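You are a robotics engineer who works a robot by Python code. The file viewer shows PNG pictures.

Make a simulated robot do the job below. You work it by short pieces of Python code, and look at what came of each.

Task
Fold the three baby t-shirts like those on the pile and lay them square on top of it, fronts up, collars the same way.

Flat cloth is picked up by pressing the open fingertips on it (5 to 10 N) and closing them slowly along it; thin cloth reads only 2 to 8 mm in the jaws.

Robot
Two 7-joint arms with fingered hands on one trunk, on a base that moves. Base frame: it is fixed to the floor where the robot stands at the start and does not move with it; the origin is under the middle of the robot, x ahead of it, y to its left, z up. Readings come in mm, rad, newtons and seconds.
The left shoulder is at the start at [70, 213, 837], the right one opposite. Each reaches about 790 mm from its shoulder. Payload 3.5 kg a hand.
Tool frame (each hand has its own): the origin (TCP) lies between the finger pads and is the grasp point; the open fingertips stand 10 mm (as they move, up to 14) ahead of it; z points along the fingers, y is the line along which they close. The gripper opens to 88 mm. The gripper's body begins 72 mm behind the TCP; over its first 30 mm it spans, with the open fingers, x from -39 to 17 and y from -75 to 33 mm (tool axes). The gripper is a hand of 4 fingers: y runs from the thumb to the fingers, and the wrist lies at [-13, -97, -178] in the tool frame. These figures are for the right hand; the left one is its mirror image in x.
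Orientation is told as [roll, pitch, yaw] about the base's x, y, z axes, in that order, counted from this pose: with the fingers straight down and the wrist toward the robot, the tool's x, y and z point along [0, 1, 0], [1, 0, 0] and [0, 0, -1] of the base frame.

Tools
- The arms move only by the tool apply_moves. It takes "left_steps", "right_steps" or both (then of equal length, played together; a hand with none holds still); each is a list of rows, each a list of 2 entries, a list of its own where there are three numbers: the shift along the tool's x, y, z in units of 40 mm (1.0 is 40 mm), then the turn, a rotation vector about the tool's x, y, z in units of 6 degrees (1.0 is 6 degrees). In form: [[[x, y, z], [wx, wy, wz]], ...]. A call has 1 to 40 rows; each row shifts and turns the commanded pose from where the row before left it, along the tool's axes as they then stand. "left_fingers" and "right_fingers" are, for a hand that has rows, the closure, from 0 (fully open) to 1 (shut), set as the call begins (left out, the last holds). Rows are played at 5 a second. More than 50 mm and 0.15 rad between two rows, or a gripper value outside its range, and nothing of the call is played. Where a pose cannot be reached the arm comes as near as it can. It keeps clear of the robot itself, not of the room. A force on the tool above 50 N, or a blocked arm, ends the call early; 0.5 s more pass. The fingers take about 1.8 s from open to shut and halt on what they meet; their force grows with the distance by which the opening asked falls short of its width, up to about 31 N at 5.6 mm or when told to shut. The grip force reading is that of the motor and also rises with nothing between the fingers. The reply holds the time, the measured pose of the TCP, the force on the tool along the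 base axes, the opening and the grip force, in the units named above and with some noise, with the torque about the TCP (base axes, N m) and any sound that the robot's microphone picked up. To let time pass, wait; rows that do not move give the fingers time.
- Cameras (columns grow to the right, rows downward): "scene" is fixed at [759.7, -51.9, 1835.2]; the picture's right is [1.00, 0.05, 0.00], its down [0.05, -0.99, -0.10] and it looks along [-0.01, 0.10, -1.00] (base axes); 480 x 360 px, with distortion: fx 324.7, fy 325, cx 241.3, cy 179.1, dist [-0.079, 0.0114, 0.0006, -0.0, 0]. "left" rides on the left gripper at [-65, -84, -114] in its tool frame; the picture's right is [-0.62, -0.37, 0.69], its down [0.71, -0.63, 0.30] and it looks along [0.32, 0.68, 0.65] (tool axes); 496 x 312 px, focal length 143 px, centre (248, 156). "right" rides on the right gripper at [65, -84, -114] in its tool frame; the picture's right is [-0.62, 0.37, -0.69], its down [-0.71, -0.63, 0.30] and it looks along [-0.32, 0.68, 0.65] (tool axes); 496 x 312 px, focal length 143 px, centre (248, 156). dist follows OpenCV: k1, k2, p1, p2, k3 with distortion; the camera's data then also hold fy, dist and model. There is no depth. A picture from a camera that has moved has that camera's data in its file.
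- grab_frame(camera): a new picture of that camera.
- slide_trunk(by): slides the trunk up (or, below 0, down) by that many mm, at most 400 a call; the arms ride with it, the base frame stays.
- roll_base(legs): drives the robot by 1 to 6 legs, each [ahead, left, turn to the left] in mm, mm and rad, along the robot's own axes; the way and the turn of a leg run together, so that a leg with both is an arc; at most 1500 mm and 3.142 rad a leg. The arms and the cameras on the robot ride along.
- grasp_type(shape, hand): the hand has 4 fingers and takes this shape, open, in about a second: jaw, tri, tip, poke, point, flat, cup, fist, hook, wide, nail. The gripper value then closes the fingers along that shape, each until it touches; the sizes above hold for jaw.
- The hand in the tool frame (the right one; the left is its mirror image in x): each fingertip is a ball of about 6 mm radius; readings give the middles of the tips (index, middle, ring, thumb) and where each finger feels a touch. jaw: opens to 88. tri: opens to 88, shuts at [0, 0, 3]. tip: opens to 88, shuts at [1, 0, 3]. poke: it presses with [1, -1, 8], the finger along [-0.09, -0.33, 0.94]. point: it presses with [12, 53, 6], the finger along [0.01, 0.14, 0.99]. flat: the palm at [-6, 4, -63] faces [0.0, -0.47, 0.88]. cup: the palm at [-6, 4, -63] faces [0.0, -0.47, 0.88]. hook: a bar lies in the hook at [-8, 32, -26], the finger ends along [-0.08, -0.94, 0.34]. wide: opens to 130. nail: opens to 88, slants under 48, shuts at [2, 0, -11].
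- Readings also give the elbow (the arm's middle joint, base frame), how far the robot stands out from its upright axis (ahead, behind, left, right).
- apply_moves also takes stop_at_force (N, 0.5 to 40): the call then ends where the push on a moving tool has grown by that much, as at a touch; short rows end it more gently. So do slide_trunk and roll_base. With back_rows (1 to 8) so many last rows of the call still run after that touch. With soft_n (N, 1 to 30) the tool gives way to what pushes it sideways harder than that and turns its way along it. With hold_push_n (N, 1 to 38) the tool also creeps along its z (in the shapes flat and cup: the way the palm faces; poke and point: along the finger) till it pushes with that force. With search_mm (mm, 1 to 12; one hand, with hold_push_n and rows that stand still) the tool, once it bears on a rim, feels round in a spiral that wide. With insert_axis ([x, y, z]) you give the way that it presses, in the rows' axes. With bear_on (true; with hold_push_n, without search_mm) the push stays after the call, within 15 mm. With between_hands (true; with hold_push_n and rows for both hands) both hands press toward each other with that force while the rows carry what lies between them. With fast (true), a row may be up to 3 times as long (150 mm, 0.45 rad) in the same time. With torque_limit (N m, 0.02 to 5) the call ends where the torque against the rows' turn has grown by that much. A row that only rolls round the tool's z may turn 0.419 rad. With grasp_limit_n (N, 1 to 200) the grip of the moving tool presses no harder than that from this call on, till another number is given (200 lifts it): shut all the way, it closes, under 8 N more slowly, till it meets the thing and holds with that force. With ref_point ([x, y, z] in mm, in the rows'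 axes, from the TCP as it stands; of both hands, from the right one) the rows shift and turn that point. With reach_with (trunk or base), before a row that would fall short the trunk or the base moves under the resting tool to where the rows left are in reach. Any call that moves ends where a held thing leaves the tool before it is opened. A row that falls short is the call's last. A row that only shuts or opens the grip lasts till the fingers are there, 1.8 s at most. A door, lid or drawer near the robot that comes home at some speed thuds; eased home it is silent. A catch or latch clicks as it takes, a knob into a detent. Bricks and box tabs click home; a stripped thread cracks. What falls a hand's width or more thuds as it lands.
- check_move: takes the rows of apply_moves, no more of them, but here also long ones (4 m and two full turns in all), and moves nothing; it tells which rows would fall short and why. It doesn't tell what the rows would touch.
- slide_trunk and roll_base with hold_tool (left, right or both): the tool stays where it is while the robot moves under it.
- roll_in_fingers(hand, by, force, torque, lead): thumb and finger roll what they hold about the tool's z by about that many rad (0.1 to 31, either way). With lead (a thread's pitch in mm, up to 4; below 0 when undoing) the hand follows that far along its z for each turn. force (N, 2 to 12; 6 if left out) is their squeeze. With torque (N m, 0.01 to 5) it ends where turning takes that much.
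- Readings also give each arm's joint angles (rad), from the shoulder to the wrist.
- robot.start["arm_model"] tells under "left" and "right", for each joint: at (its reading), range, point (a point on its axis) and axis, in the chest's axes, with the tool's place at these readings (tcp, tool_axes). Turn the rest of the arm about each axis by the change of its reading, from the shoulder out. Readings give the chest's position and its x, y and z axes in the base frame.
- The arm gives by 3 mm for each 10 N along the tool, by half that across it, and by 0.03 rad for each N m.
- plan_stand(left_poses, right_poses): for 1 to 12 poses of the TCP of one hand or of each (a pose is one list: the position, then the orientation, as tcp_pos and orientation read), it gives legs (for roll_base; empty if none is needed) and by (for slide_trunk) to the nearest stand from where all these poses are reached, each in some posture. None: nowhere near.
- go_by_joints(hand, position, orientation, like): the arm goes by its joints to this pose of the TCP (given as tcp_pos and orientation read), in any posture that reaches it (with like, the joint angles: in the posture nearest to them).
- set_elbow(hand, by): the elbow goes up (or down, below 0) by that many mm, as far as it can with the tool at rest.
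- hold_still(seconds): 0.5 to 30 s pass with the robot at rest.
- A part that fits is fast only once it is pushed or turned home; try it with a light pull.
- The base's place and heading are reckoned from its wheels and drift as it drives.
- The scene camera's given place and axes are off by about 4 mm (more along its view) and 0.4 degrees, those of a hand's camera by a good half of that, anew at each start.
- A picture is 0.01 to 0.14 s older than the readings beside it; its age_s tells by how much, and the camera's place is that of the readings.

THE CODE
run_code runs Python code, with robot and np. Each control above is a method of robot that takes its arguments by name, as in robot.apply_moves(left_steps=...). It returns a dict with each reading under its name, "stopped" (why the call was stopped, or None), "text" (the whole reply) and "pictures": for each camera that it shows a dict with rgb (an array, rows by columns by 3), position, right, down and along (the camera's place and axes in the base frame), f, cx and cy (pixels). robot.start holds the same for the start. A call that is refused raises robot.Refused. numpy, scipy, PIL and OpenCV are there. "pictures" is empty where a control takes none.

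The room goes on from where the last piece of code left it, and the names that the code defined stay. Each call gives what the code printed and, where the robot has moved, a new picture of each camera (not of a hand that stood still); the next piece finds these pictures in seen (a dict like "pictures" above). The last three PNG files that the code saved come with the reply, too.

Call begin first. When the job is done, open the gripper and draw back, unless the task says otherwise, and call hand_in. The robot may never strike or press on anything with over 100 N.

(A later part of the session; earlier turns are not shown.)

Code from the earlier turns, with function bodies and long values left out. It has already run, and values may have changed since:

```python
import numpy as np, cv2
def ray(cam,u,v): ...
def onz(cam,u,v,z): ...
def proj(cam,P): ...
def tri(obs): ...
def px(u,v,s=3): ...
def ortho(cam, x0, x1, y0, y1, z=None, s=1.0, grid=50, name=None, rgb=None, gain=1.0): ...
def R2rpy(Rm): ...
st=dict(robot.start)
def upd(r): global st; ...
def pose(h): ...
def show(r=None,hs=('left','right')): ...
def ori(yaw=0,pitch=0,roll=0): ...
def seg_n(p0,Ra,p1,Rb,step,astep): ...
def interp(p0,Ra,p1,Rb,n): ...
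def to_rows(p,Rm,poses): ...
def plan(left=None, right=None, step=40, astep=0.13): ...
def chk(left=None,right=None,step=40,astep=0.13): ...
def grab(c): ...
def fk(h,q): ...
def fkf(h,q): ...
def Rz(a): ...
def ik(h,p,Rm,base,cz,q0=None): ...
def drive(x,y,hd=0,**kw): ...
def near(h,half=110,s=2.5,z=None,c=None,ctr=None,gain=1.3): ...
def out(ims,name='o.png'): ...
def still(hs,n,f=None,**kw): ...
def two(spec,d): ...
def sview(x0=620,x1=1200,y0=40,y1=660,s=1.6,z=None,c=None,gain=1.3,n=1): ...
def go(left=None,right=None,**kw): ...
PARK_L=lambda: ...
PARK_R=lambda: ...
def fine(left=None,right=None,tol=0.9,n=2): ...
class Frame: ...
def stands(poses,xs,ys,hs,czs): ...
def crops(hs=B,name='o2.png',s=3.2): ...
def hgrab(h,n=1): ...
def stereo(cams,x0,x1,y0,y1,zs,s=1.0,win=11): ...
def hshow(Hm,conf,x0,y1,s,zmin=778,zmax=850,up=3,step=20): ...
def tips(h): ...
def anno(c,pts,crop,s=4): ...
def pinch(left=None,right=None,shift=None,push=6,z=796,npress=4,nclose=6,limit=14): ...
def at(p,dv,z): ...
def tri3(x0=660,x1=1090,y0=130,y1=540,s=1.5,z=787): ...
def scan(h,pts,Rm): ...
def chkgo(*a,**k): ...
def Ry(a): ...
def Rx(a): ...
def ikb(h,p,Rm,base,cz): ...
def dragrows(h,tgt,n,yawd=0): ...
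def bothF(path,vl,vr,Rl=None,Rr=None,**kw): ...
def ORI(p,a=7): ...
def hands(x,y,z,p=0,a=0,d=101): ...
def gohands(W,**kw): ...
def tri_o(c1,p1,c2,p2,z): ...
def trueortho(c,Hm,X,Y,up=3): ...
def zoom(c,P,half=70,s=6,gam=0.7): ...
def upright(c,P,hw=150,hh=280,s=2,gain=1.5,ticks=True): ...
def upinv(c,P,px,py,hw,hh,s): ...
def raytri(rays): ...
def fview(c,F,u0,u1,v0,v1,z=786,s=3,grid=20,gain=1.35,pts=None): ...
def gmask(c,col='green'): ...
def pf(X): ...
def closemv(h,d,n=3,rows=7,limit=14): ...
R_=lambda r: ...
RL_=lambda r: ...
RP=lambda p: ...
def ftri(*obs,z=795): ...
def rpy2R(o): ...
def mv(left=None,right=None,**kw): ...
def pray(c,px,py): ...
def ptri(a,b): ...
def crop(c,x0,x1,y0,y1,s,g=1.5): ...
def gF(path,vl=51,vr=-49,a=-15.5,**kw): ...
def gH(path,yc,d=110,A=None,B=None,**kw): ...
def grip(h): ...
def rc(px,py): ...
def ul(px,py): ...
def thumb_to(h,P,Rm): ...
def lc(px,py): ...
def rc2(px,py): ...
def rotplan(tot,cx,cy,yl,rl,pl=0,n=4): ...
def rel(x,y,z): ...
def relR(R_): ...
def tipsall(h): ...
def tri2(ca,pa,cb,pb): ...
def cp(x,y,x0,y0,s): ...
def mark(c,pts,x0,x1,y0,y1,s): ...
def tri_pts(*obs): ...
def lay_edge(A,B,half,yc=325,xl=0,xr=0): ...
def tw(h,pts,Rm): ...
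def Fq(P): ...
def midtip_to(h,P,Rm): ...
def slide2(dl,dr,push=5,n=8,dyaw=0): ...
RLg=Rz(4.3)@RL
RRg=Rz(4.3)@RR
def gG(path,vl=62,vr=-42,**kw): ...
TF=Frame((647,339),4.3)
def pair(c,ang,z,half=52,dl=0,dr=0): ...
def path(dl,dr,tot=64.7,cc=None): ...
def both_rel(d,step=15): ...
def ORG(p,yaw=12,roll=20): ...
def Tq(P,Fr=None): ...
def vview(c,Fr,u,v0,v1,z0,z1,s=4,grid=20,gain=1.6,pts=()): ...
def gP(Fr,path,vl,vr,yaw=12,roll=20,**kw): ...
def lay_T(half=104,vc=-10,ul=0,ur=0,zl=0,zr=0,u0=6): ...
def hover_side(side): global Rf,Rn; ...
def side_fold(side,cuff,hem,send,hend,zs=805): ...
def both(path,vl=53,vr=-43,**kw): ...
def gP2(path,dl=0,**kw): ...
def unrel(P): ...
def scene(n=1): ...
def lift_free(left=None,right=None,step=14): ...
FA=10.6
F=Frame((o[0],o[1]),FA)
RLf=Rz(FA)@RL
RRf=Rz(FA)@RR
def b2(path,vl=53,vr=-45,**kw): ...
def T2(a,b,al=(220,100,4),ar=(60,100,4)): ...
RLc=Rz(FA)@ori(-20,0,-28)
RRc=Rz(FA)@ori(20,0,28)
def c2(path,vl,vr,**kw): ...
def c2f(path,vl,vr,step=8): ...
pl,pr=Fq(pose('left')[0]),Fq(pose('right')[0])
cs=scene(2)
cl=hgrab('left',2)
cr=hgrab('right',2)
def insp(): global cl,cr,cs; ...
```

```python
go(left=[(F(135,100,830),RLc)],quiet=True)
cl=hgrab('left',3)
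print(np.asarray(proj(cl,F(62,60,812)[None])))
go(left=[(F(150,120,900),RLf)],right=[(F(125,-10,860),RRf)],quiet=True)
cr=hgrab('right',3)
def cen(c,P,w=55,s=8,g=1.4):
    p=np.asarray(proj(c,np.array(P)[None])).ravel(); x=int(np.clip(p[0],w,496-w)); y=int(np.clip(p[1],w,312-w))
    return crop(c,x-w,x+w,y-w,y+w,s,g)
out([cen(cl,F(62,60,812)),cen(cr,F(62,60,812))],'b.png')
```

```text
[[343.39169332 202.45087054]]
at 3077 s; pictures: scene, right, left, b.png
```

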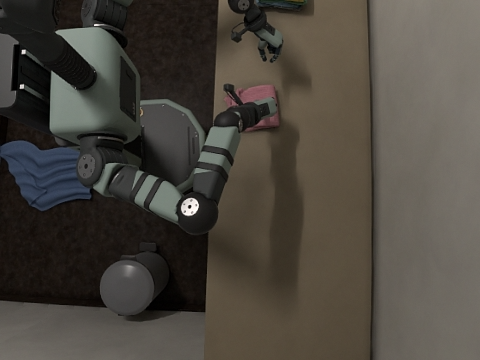

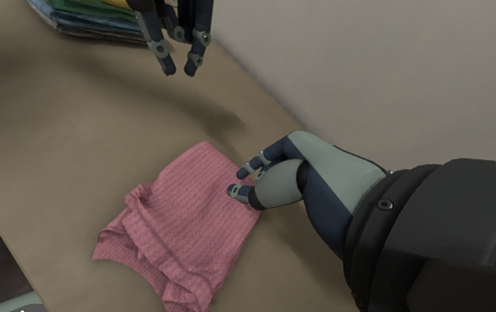

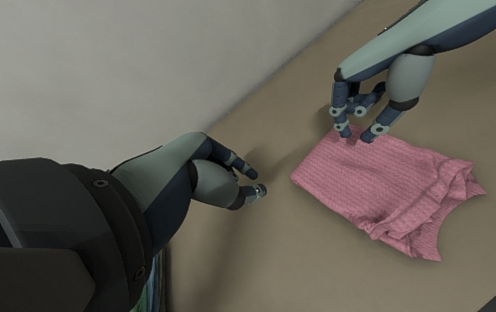

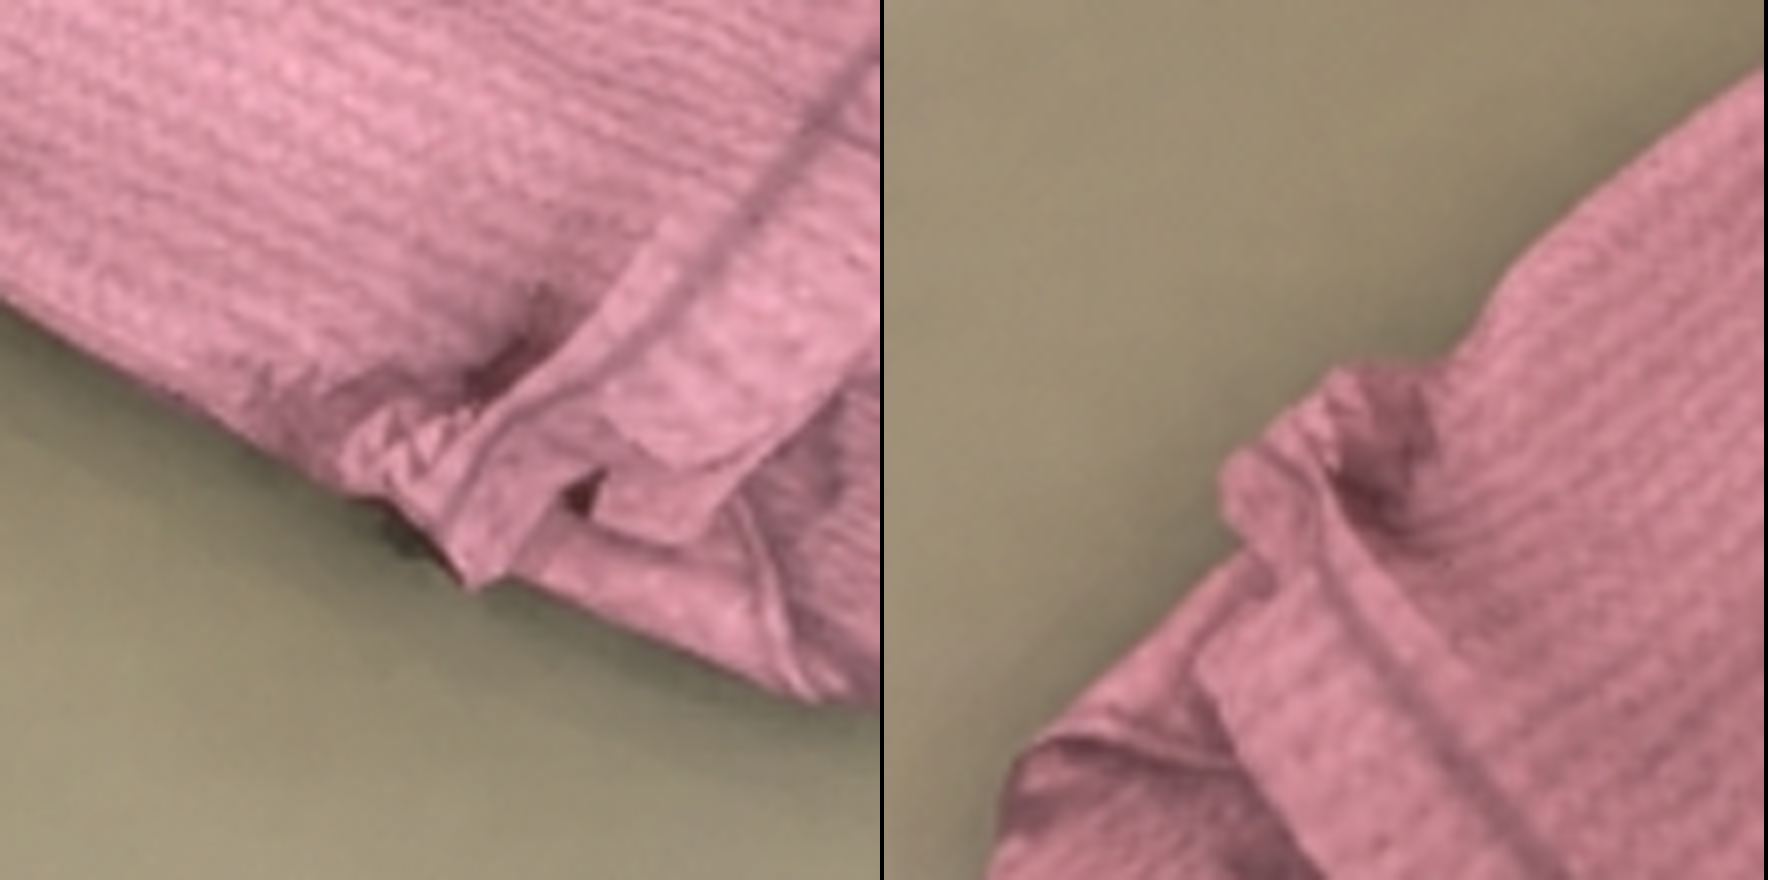

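```python
go(right=[(F(130,-110,890),RRf)],quiet=True)
Rk=Rz(FA+3)@ori(0,0,-12)
go(left=[(F(64,53,850),Rk)],quiet=True,lf=0.78)
go(left=[(F(64,53,812),Rk)],quiet=True,step=12); show(hs=('left',))
go(left=[(F(64,53,803),Rk)],quiet=True,step=4,stop_at_force=3); 
still(('left',),5,hold_push_n=3); show(hs=('left',)); print(Fq(pose('left')[0]),st['left_fingertips'][::3])
cl=hgrab('left',2); cr=hgrab('right',2)
out([cen(cl,F(62,55,805)),cen(cr,F(62,55,805),w=40,s=11)],'b.png')
```

```text
t 3080.8 stopped None base [324.4, 231.3, 0.191] chestz 1037.5
  left [743.7, 358.8, 811.7] [-12.   -0.1  13.4] F [-0.3, -0.5, -0.1] w 19.3 g 0.0
t 3083.1 stopped None base [324.4, 231.3, 0.191] chestz 1037.5
  left [746.0, 360.6, 799.3] [-12.1  -0.1  13.8] F [0.0, 0.3, 0.6] w 19.4 g 0.0
[ 64.8  52.6 799.3] [[-0.2, 16.4, 3.1], [-0.6, -16.1, 1.6]]
at 3083 s; pictures: scene, right, left, b.png
```

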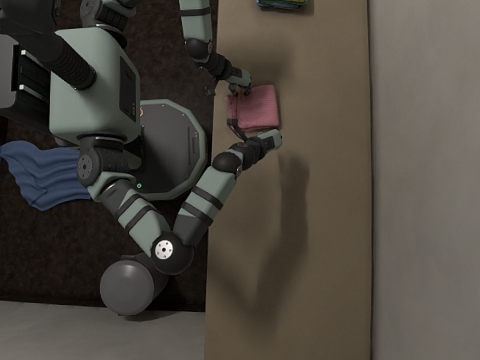

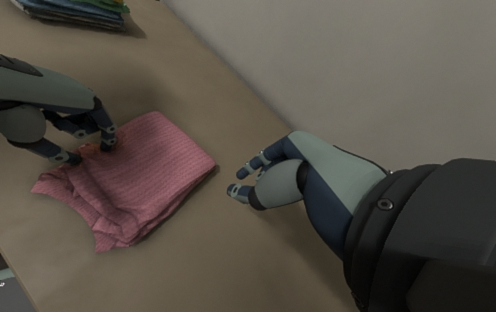

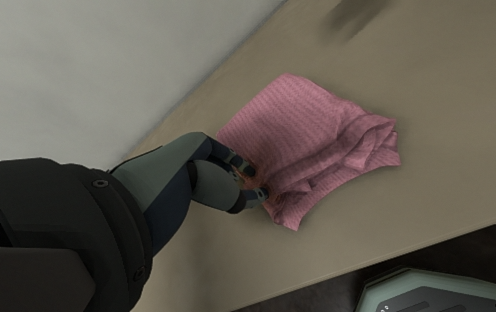

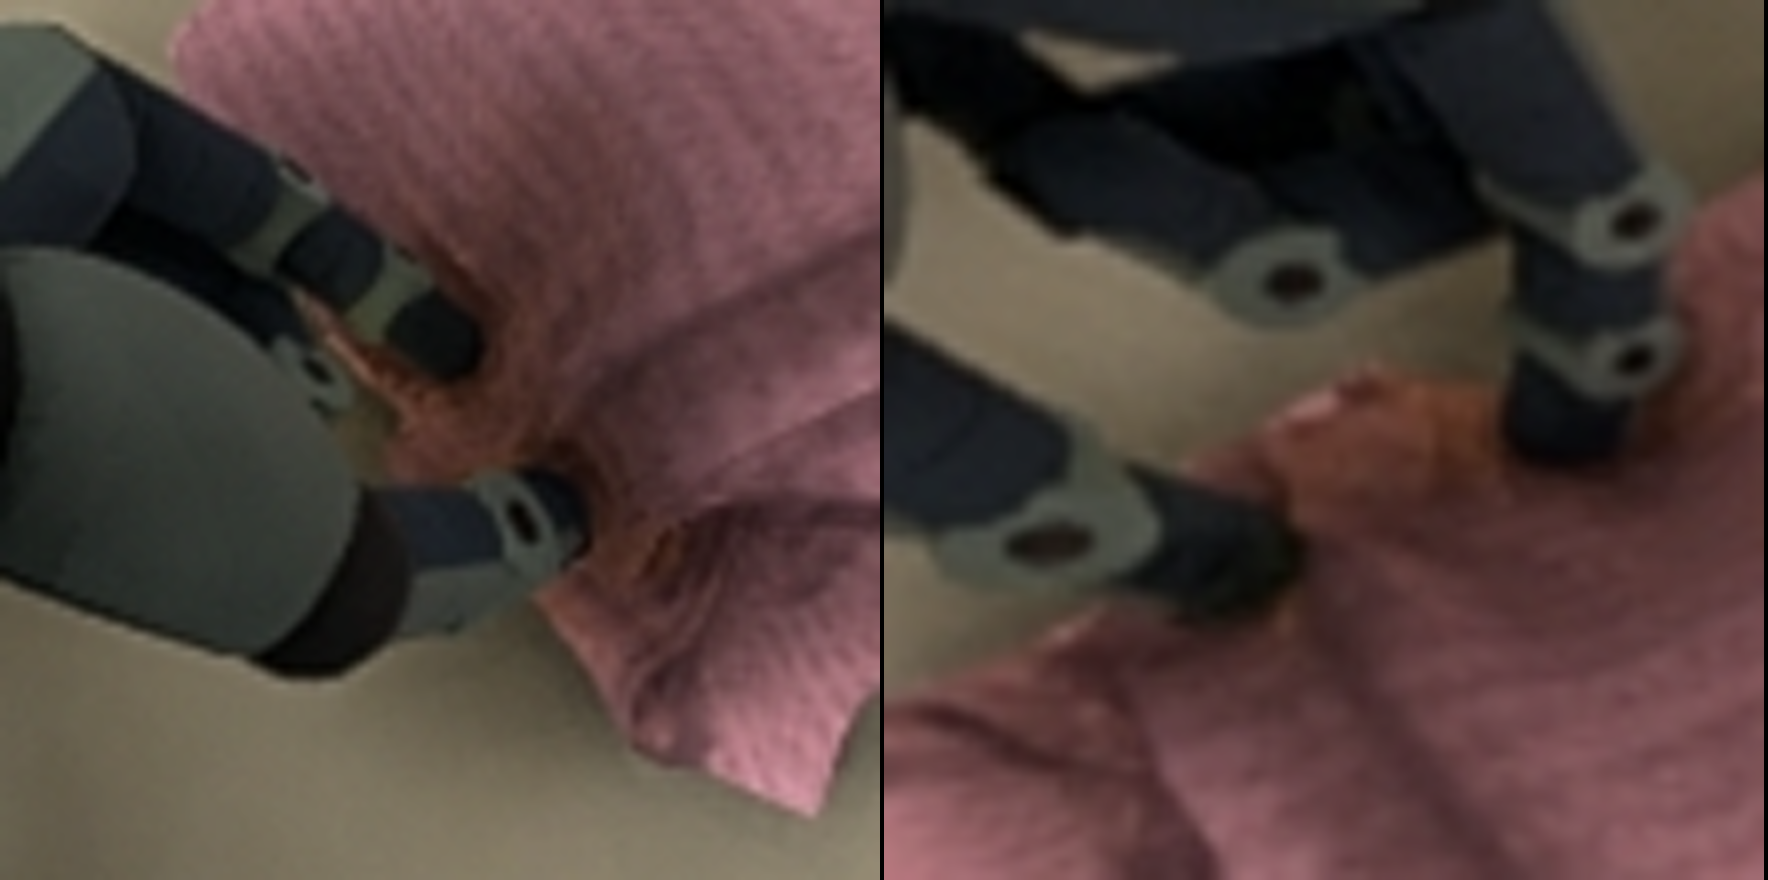

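```python
still(('left',),6,hold_push_n=3.5); show(hs=('left',))
still(('left',),4,f=0.67,hold_push_n=3.5); show(hs=('left',))
still(('left',),4,f=0.56,hold_push_n=3.5); show(hs=('left',)); print(Fq(pose('left')[0]),st['left_fingertips'][::3])
cl=hgrab('left',2); cr=hgrab('right',2)
out([cen(cl,F(62,55,805)),cen(cr,F(62,55,805),w=40,s=11)],'b.png')
```

```text
t 3084.7 stopped None base [324.4, 231.3, 0.191] chestz 1037.5
  left [746.7, 359.0, 796.3] [-12.1  -0.1  13.8] F [-0.4, -0.3, 2.5] w 20.1 g 0.1
t 3086.2 stopped None base [324.4, 231.3, 0.191] chestz 1037.5
  left [745.6, 360.3, 795.2] [-12.    0.5  13.8] F [0.4, 1.0, 0.6] w 19.5 g 3.6
t 3088.1 stopped None base [324.4, 231.3, 0.191] chestz 1037.5
  left [746.6, 360.3, 794.1] [-12.    0.5  13.8] F [0.0, -0.4, 2.0] w 25.4 g 3.5
[ 65.3  52.2 794.1] [[-1.1, 13.1, 0.9], [-0.4, -9.6, 0.1]]
at 3088 s; pictures: scene, left, b.png
```

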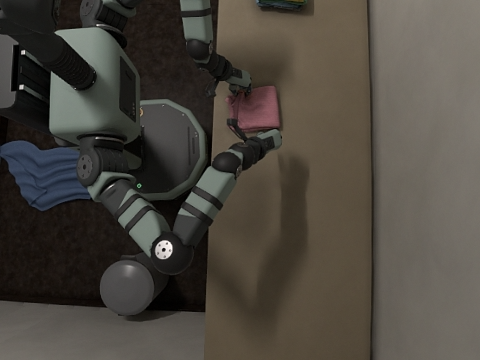

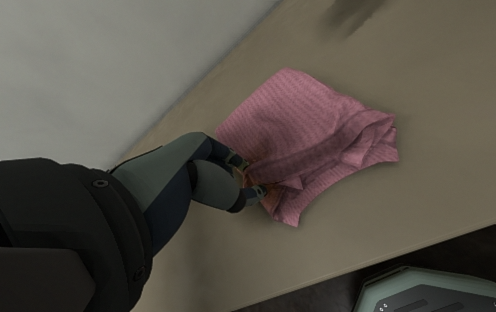

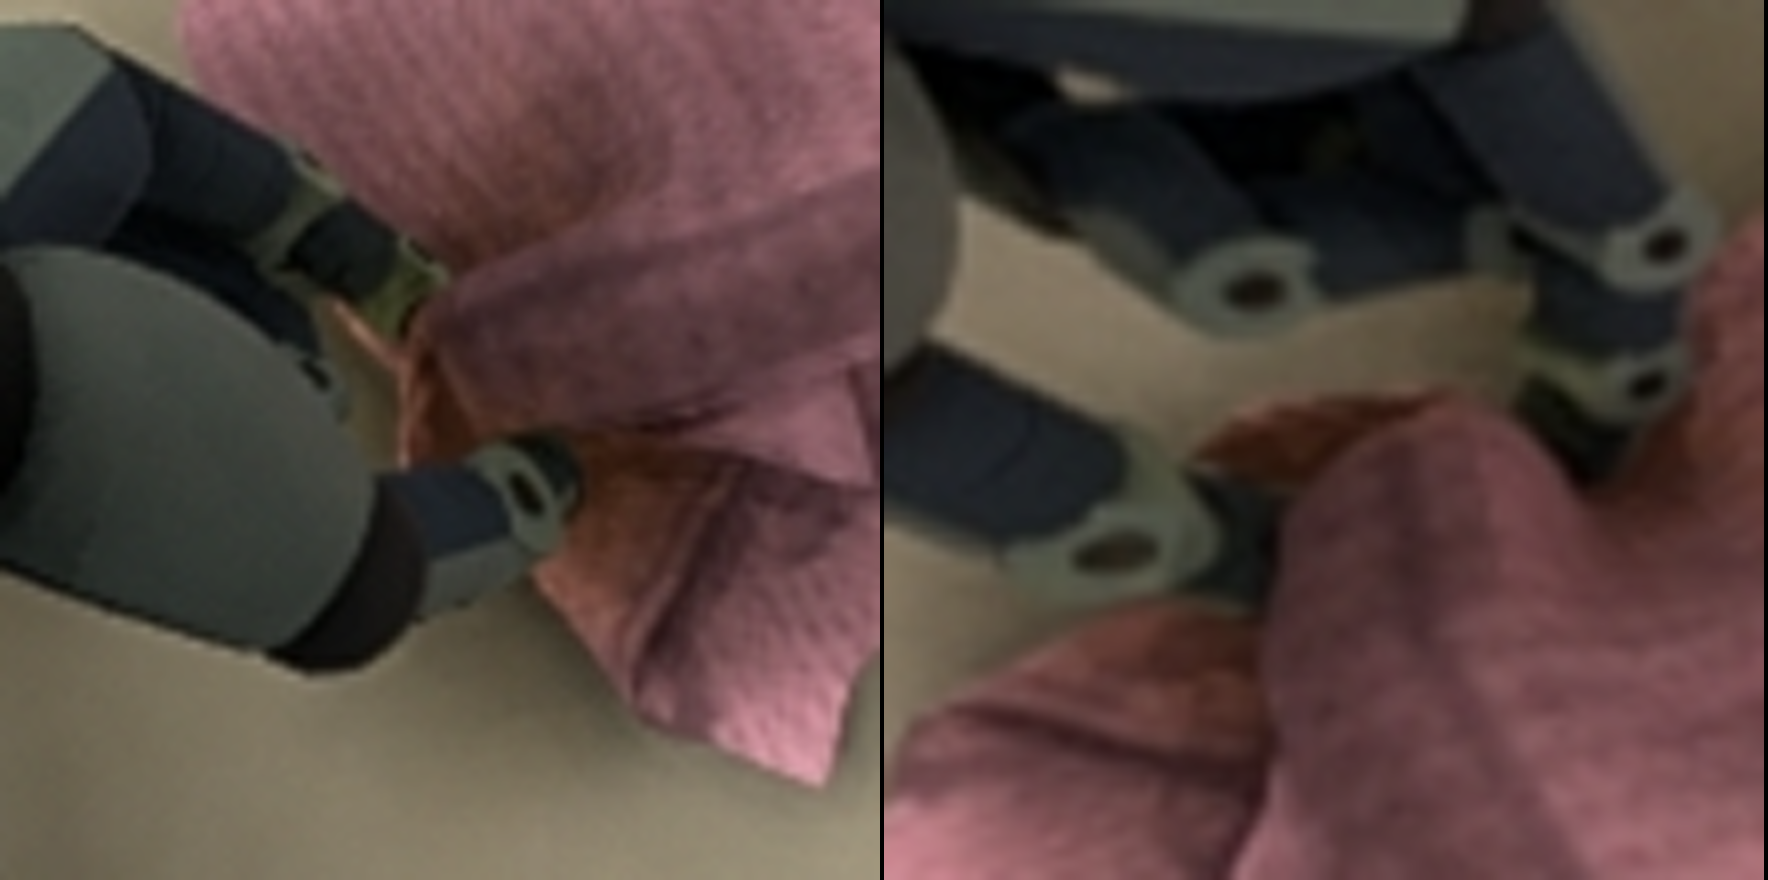

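```python
lift_free(left=[(F(65,53,799),Rk)],step=3); show(hs=('left',)); print(st['left_fingertips'][::3])
still(('left',),2); print(st['left_fingertips'][::3])
lift_free(left=[(F(58,60,812),Rk),(F(55,70,850),Rk)],step=8)
insp()
```

```text
t 3089.5 stopped None base [324.4, 231.3, 0.191] chestz 1037.5
  left [745.9, 359.4, 797.8] [-11.9   0.   13.8] F [-0.5, 0.1, 0.5] w 17.9 g 0.4
[[-0.4, 14.4, 3.8], [-0.1, -13.0, 2.1]]
[[-0.4, 14.4, 3.8], [-0.1, -13.0, 2.1]]
at 3094 s; pictures: scene, left, a.png, b.png
```

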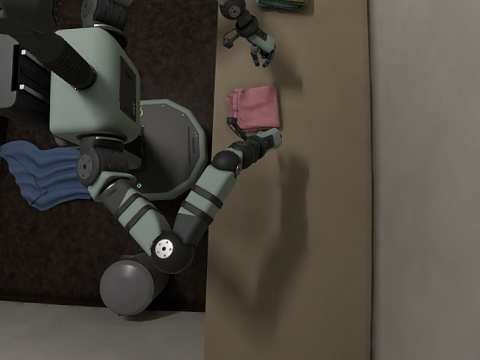

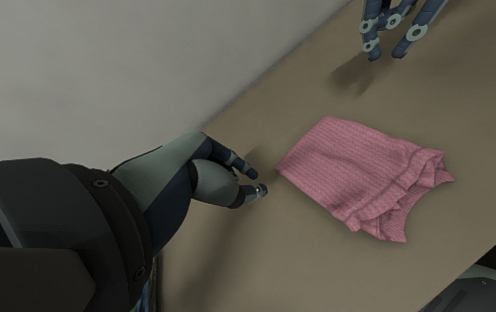

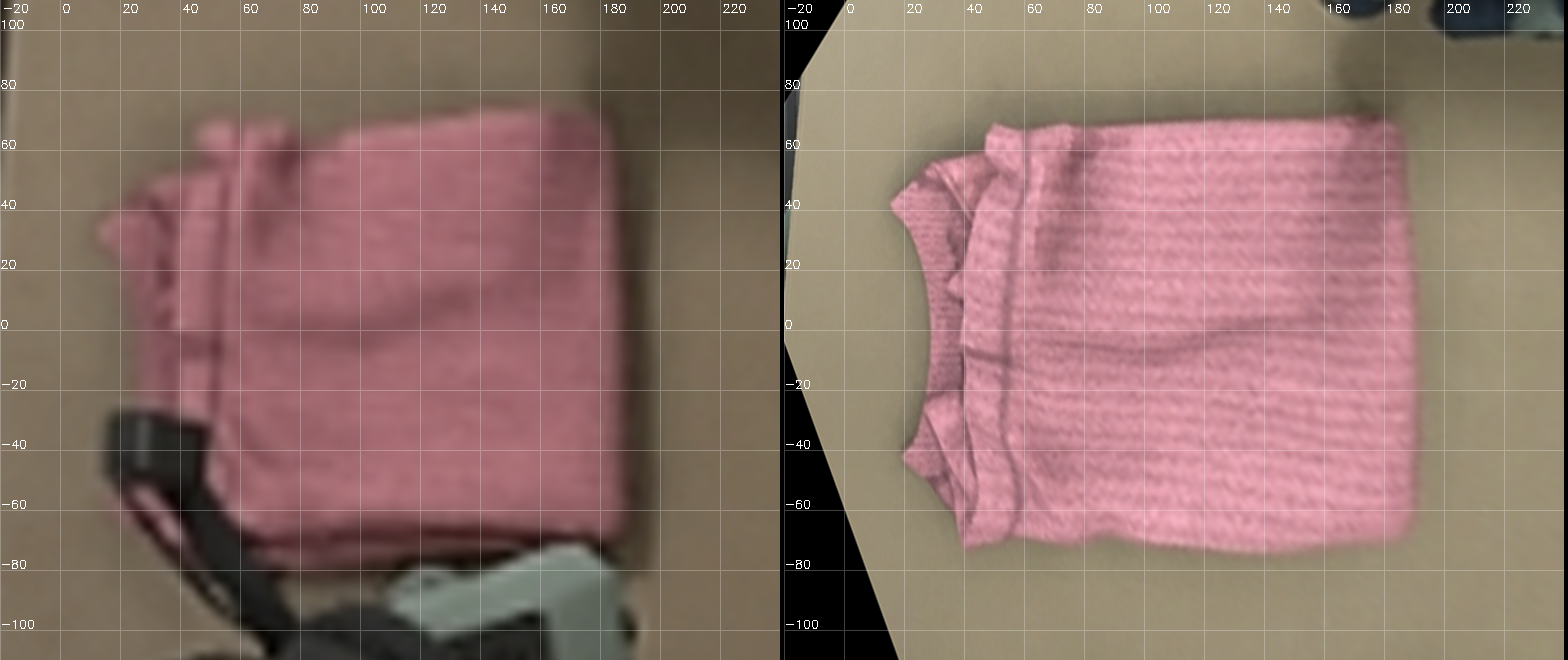

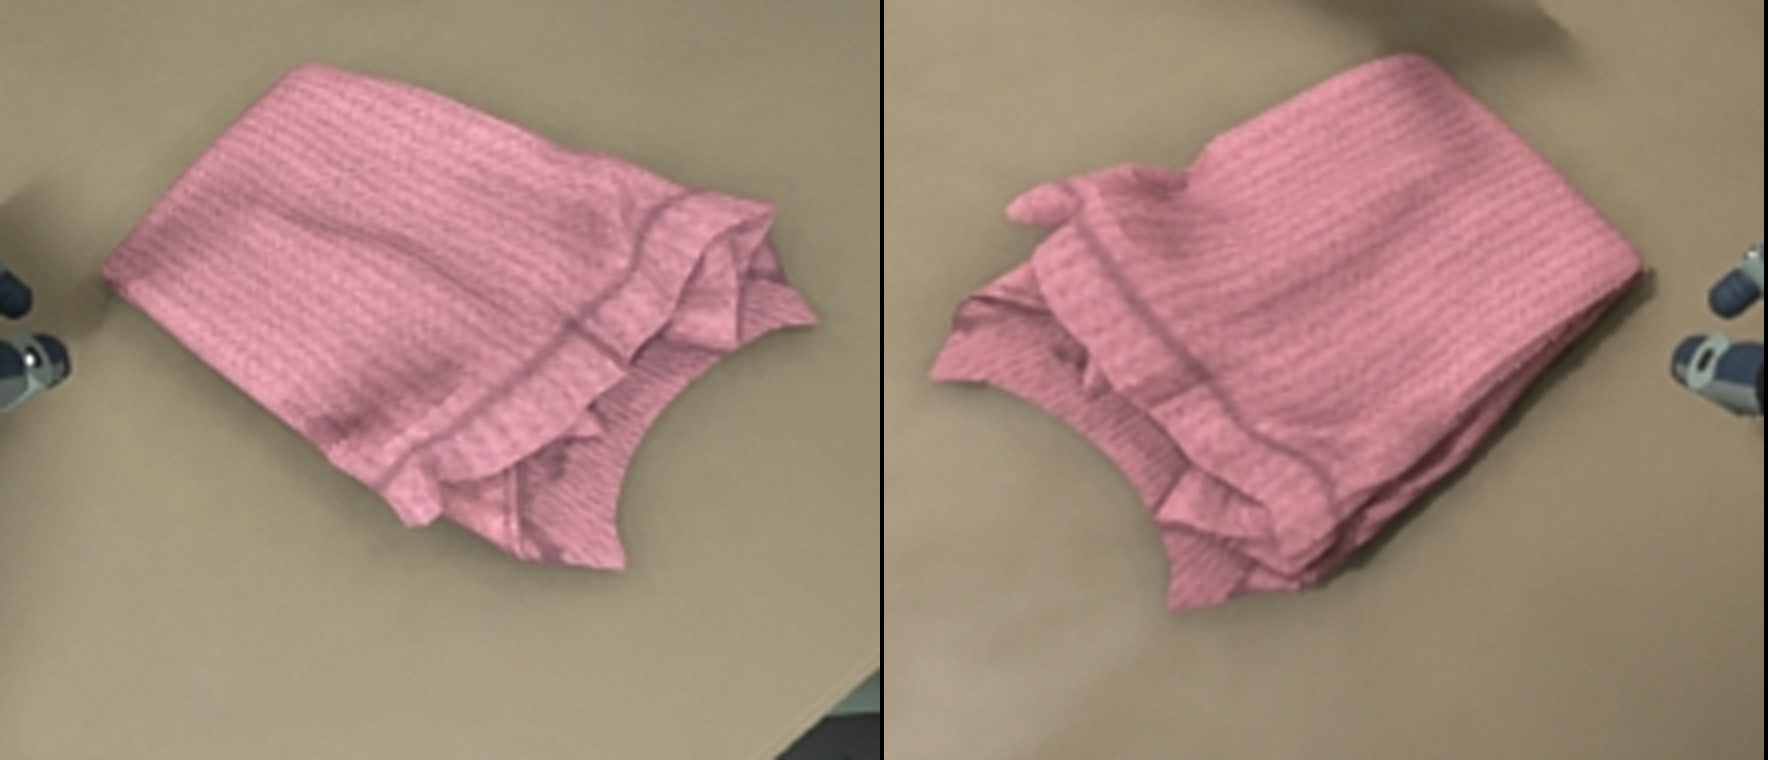

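```python
go(left=[(F(125,54,850),RLc)],right=[(F(125,-46,850),RRc)],quiet=True,lf=0.9,rf=0.9)
lift_free(left=[(F(120,54,810),RLc)],right=[(F(120,-46,812),RRc)],step=12)
for u,z in ((90,806),(60,806),(32,804),(20,815),(30,850)):
    lift_free(left=[(F(u,50,z),RLc)],right=[(F(u,-52,z+2),RRc)],step=8)
show(); insp()
```

```text
t 3102.4 stopped None base [324.4, 231.3, 0.191] chestz 1035.6
  left [713.3, 352.5, 849.5] [-27.8  -0.1  -9.5] F [0.6, -0.6, 0.0] w 7.6 g 0.0
  right [728.9, 251.3, 853.0] [28.2 -0.2 30.6] F [-0.2, 0.3, -0.9] w 9.3 g 0.1
at 3104 s; pictures: scene, a.png, b.png
```

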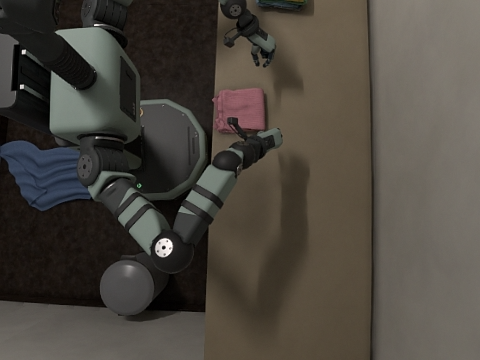

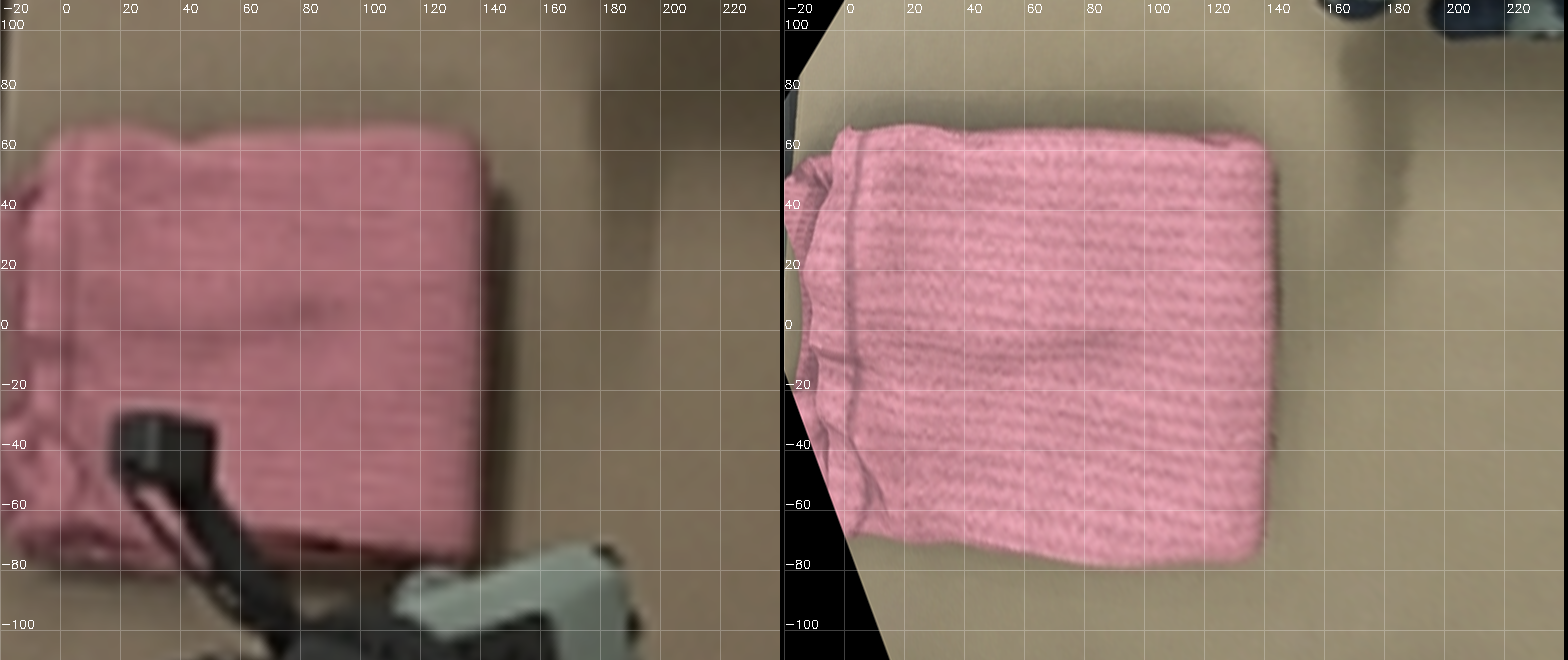

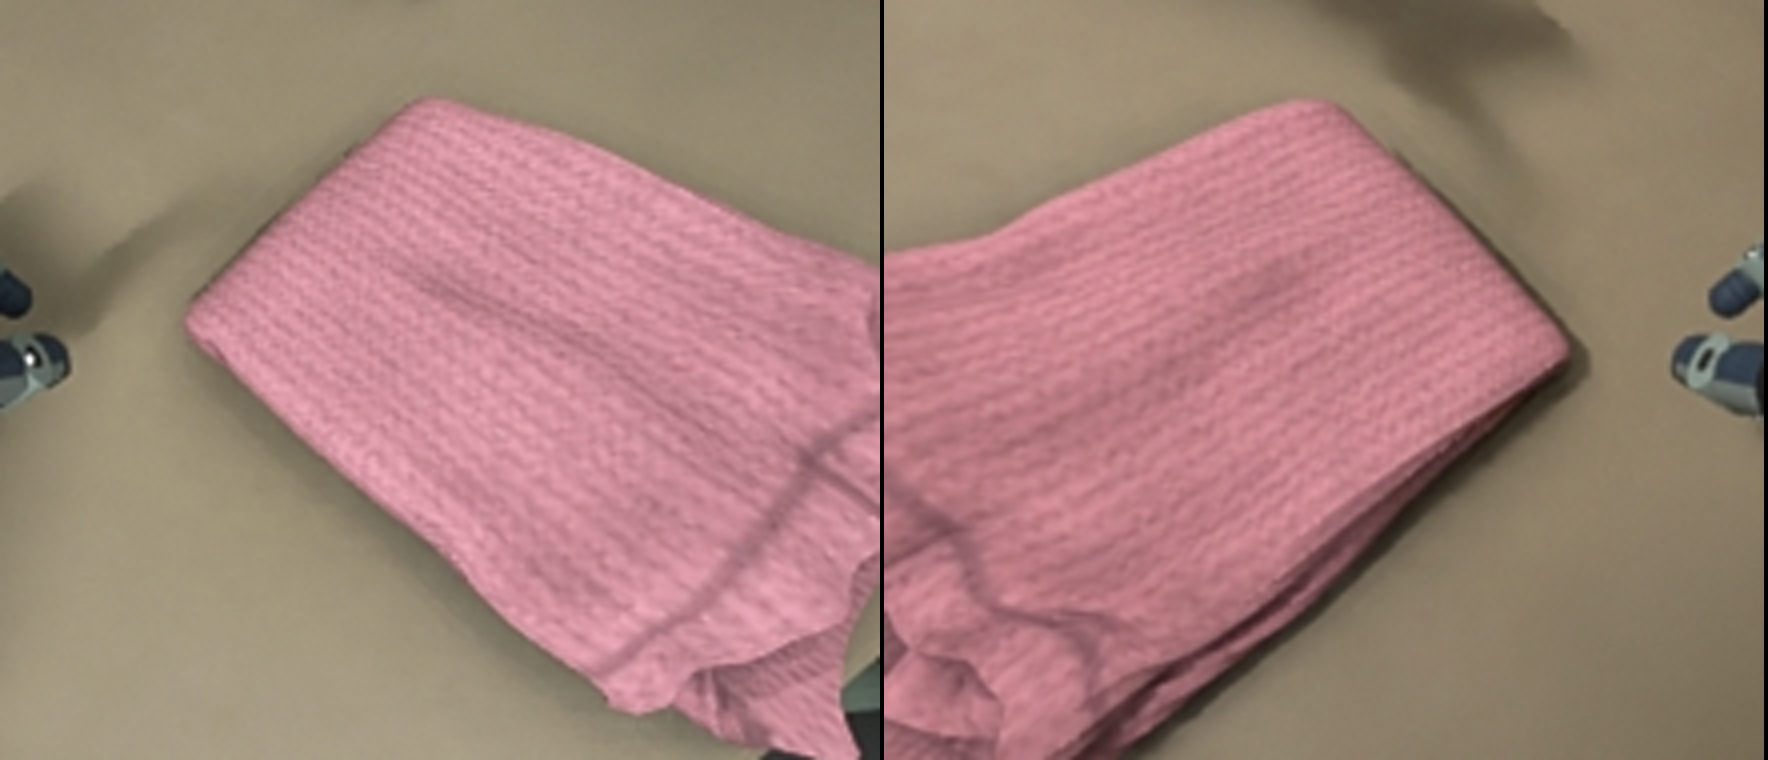

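```python
print(Tq(F(60,-4,800),TF), Tq(np.r_[st['robot x, y, heading'][:2],0],TF))
go(left=[(F(100,110,910),RLf)],right=[(F(100,-110,910),RRf)],quiet=True)
vc=Tq(F(60,-4,800),TF)[1]
b=TF(-390,vc,0); drive(b[0],b[1],4.3)
go(left=[(TF(110,vc+110,900),RLg)],right=[(TF(110,vc-110,900),RRg)],quiet=True); show()
cs=scene(2); cl=hgrab('left',2); cr=hgrab('right',2)
out([fview(cs,TF,-40,200,vc-110,vc+110,z=795,s=2.7,gain=1.2),fview(cl,TF,-40,200,vc-110,vc+110,z=795,s=2.7,gain=1.4),fview(cr,TF,-40,200,vc-110,vc+110,z=795,s=2.7,gain=1.4)],'a.png')
out([fview(cs,TF,-40,200,vc-130,vc+130,z=780,s=2.7,gain=1.2),fview(cl,TF,-40,200,vc-130,vc+130,z=780,s=2.7,gain=1.4),fview(cr,TF,-40,200,vc-130,vc+130,z=780,s=2.7,gain=1.4)],'b.png')
```

```text
[101.8 -42.7 800. ] [-329.8  -83.2    0. ]
base [263.6, 265.3, 0.069] None
t 3107.8 stopped None base [263.7, 265.3, 0.069] chestz 1039.7
  left [752.6, 415.9, 897.5] [-19.8   0.2  -7.7] F [-0.3, 0.0, -0.4] w 7.6 g 0.2
  right [770.9, 195.5, 897.5] [19.7 -0.1 16.4] F [0.7, 0.1, -0.6] w 9.3 g 0.1
at 3108 s; pictures: scene, right, left, a.png, b.png
```

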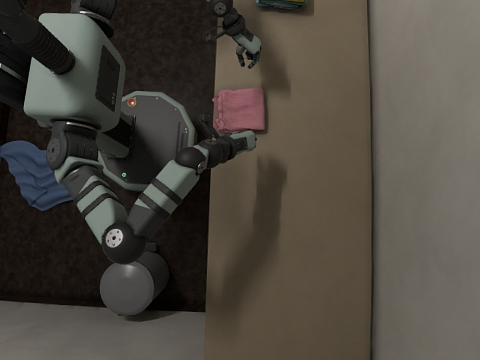

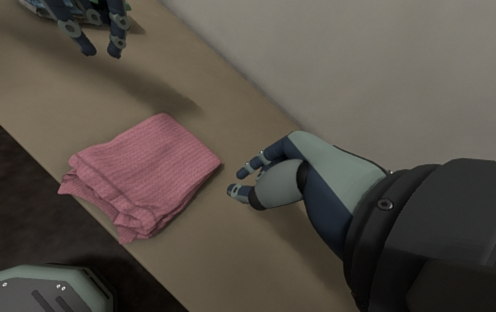

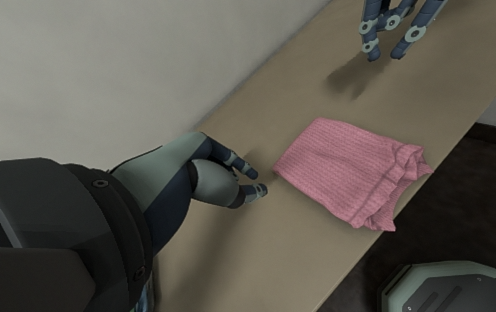

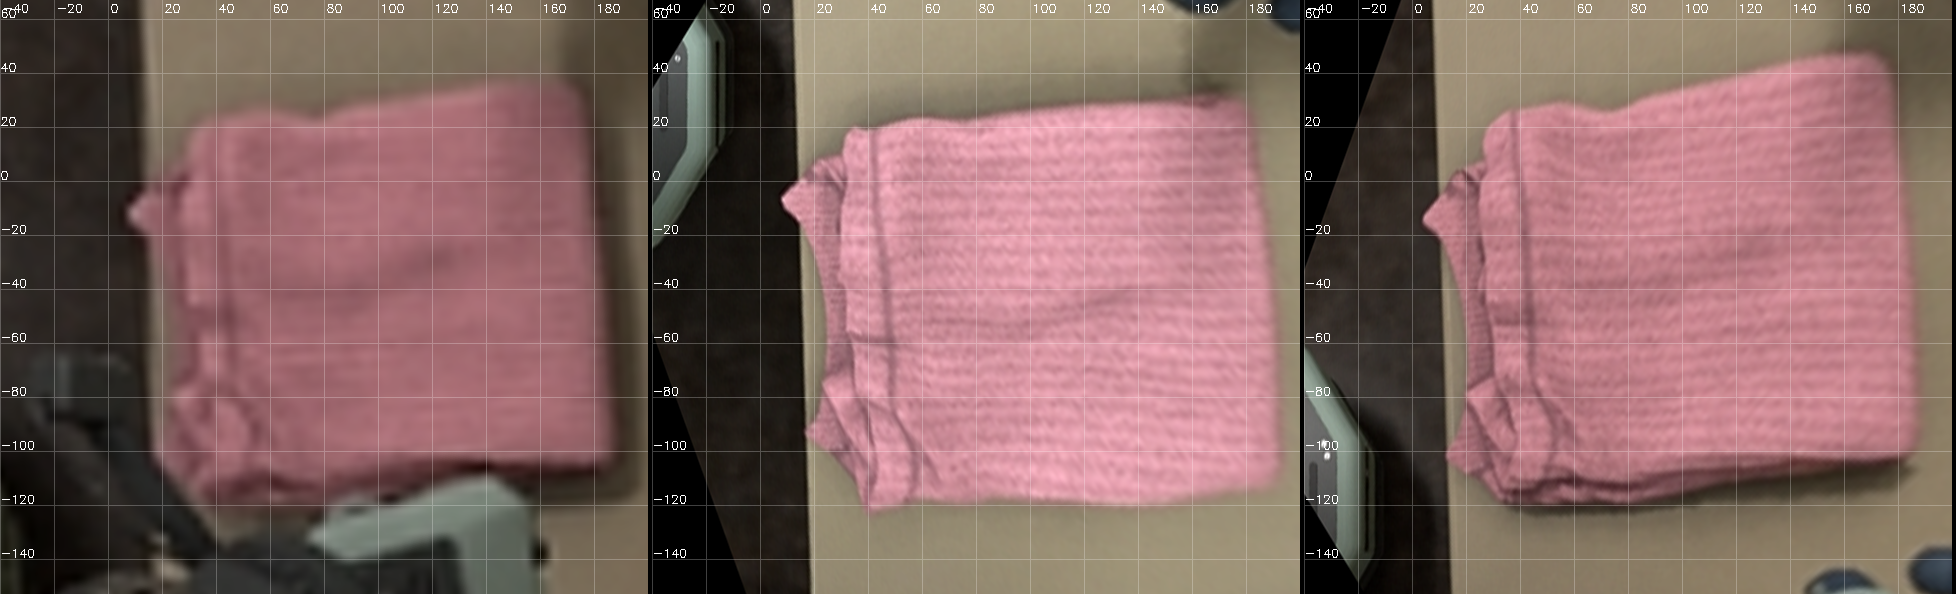

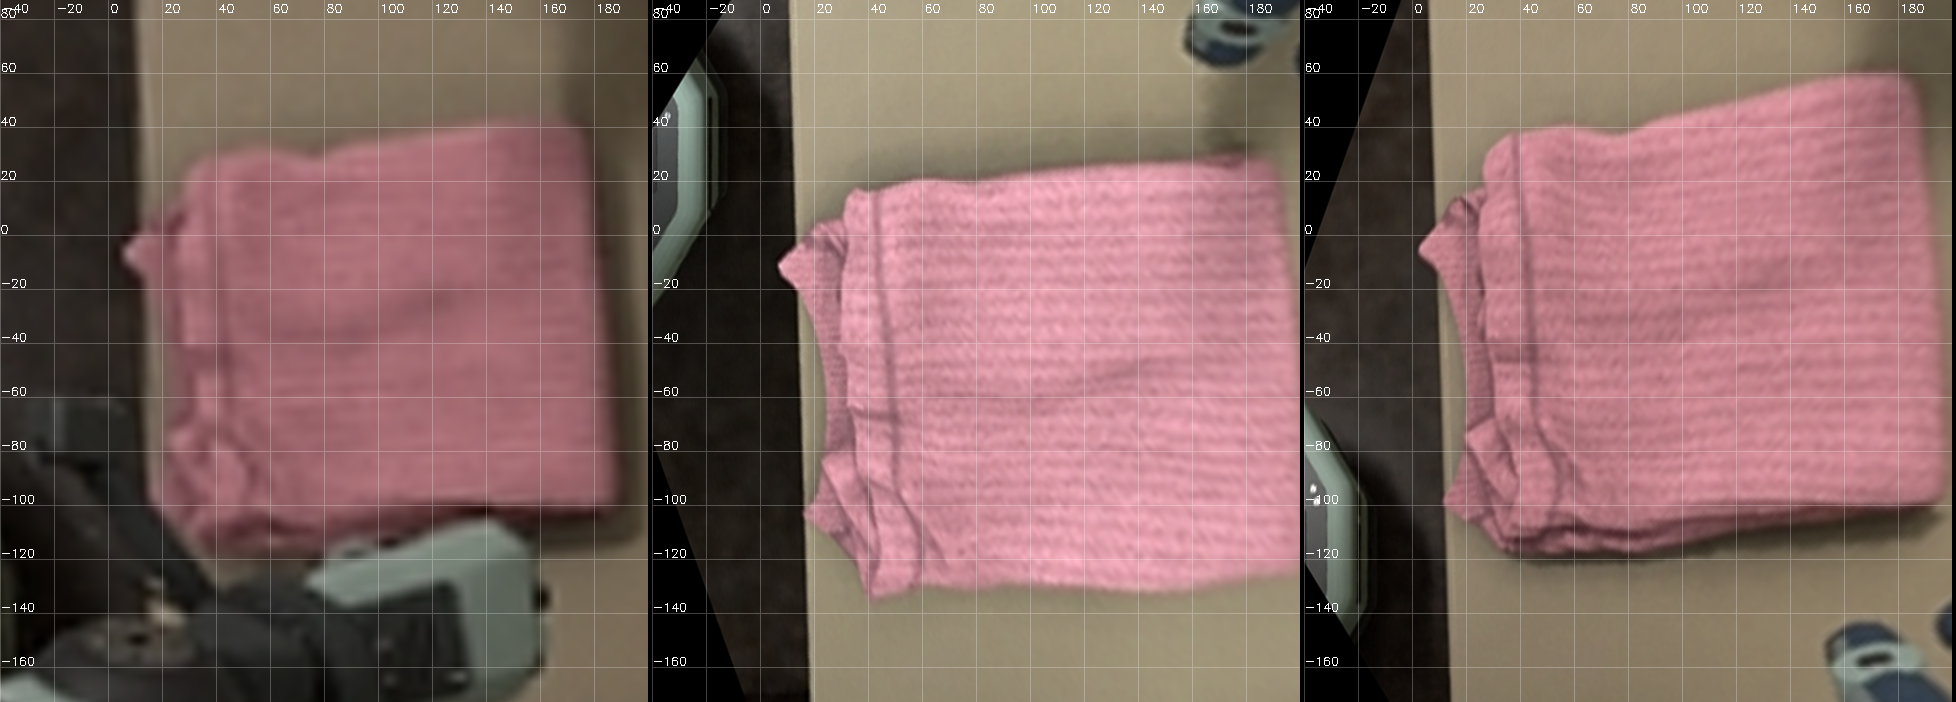

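```python
o=TF(12,-48,0); TE=Frame((o[0],o[1]),6.1); TP=Frame((o[0],o[1]),9.0)
RLp=Rz(9)@ori(-16,0,-24); RRp=Rz(9)@ori(16,0,24)
go(left=[(TP(74,60,850),RLp)],right=[(TP(74,-60,850),RRp)],quiet=True,lf=0.97,rf=0.97)
lift_free(left=[(TP(74,54,812),RLp)],right=[(TP(74,-54,812),RRp)],step=14)
lift_free(left=[(TP(74,52,802),RLp)],right=[(TP(74,-52,802),RRp)],step=5)
still(('left','right'),7,hold_push_n=5.5); show()
print(Tq(pose('left')[0],TE),Tq(pose('right')[0],TE))
cl=hgrab('left',2); cr=hgrab('right',2)
out([crop(cl,180,420,80,280,3.7,1.4),crop(cr,90,330,80,280,3.7,1.4)],'b.png')
```

```text
t 3114.1 stopped None base [263.6, 265.3, 0.069] chestz 1040.0
  left [727.1, 352.5, 796.5] [-24.1  -0.5  -6.8] F [0.8, 1.0, 3.8] w 2.4 g 0.1
  right [742.3, 254.9, 794.7] [24.1 -0.3 24.9] F [-0.2, -0.7, 4.8] w 4.0 g 7.9
[ 70.6  53.3 796.5] [ 75.3 -45.4 794.7]
at 3114 s; pictures: scene, right, left, b.png
```

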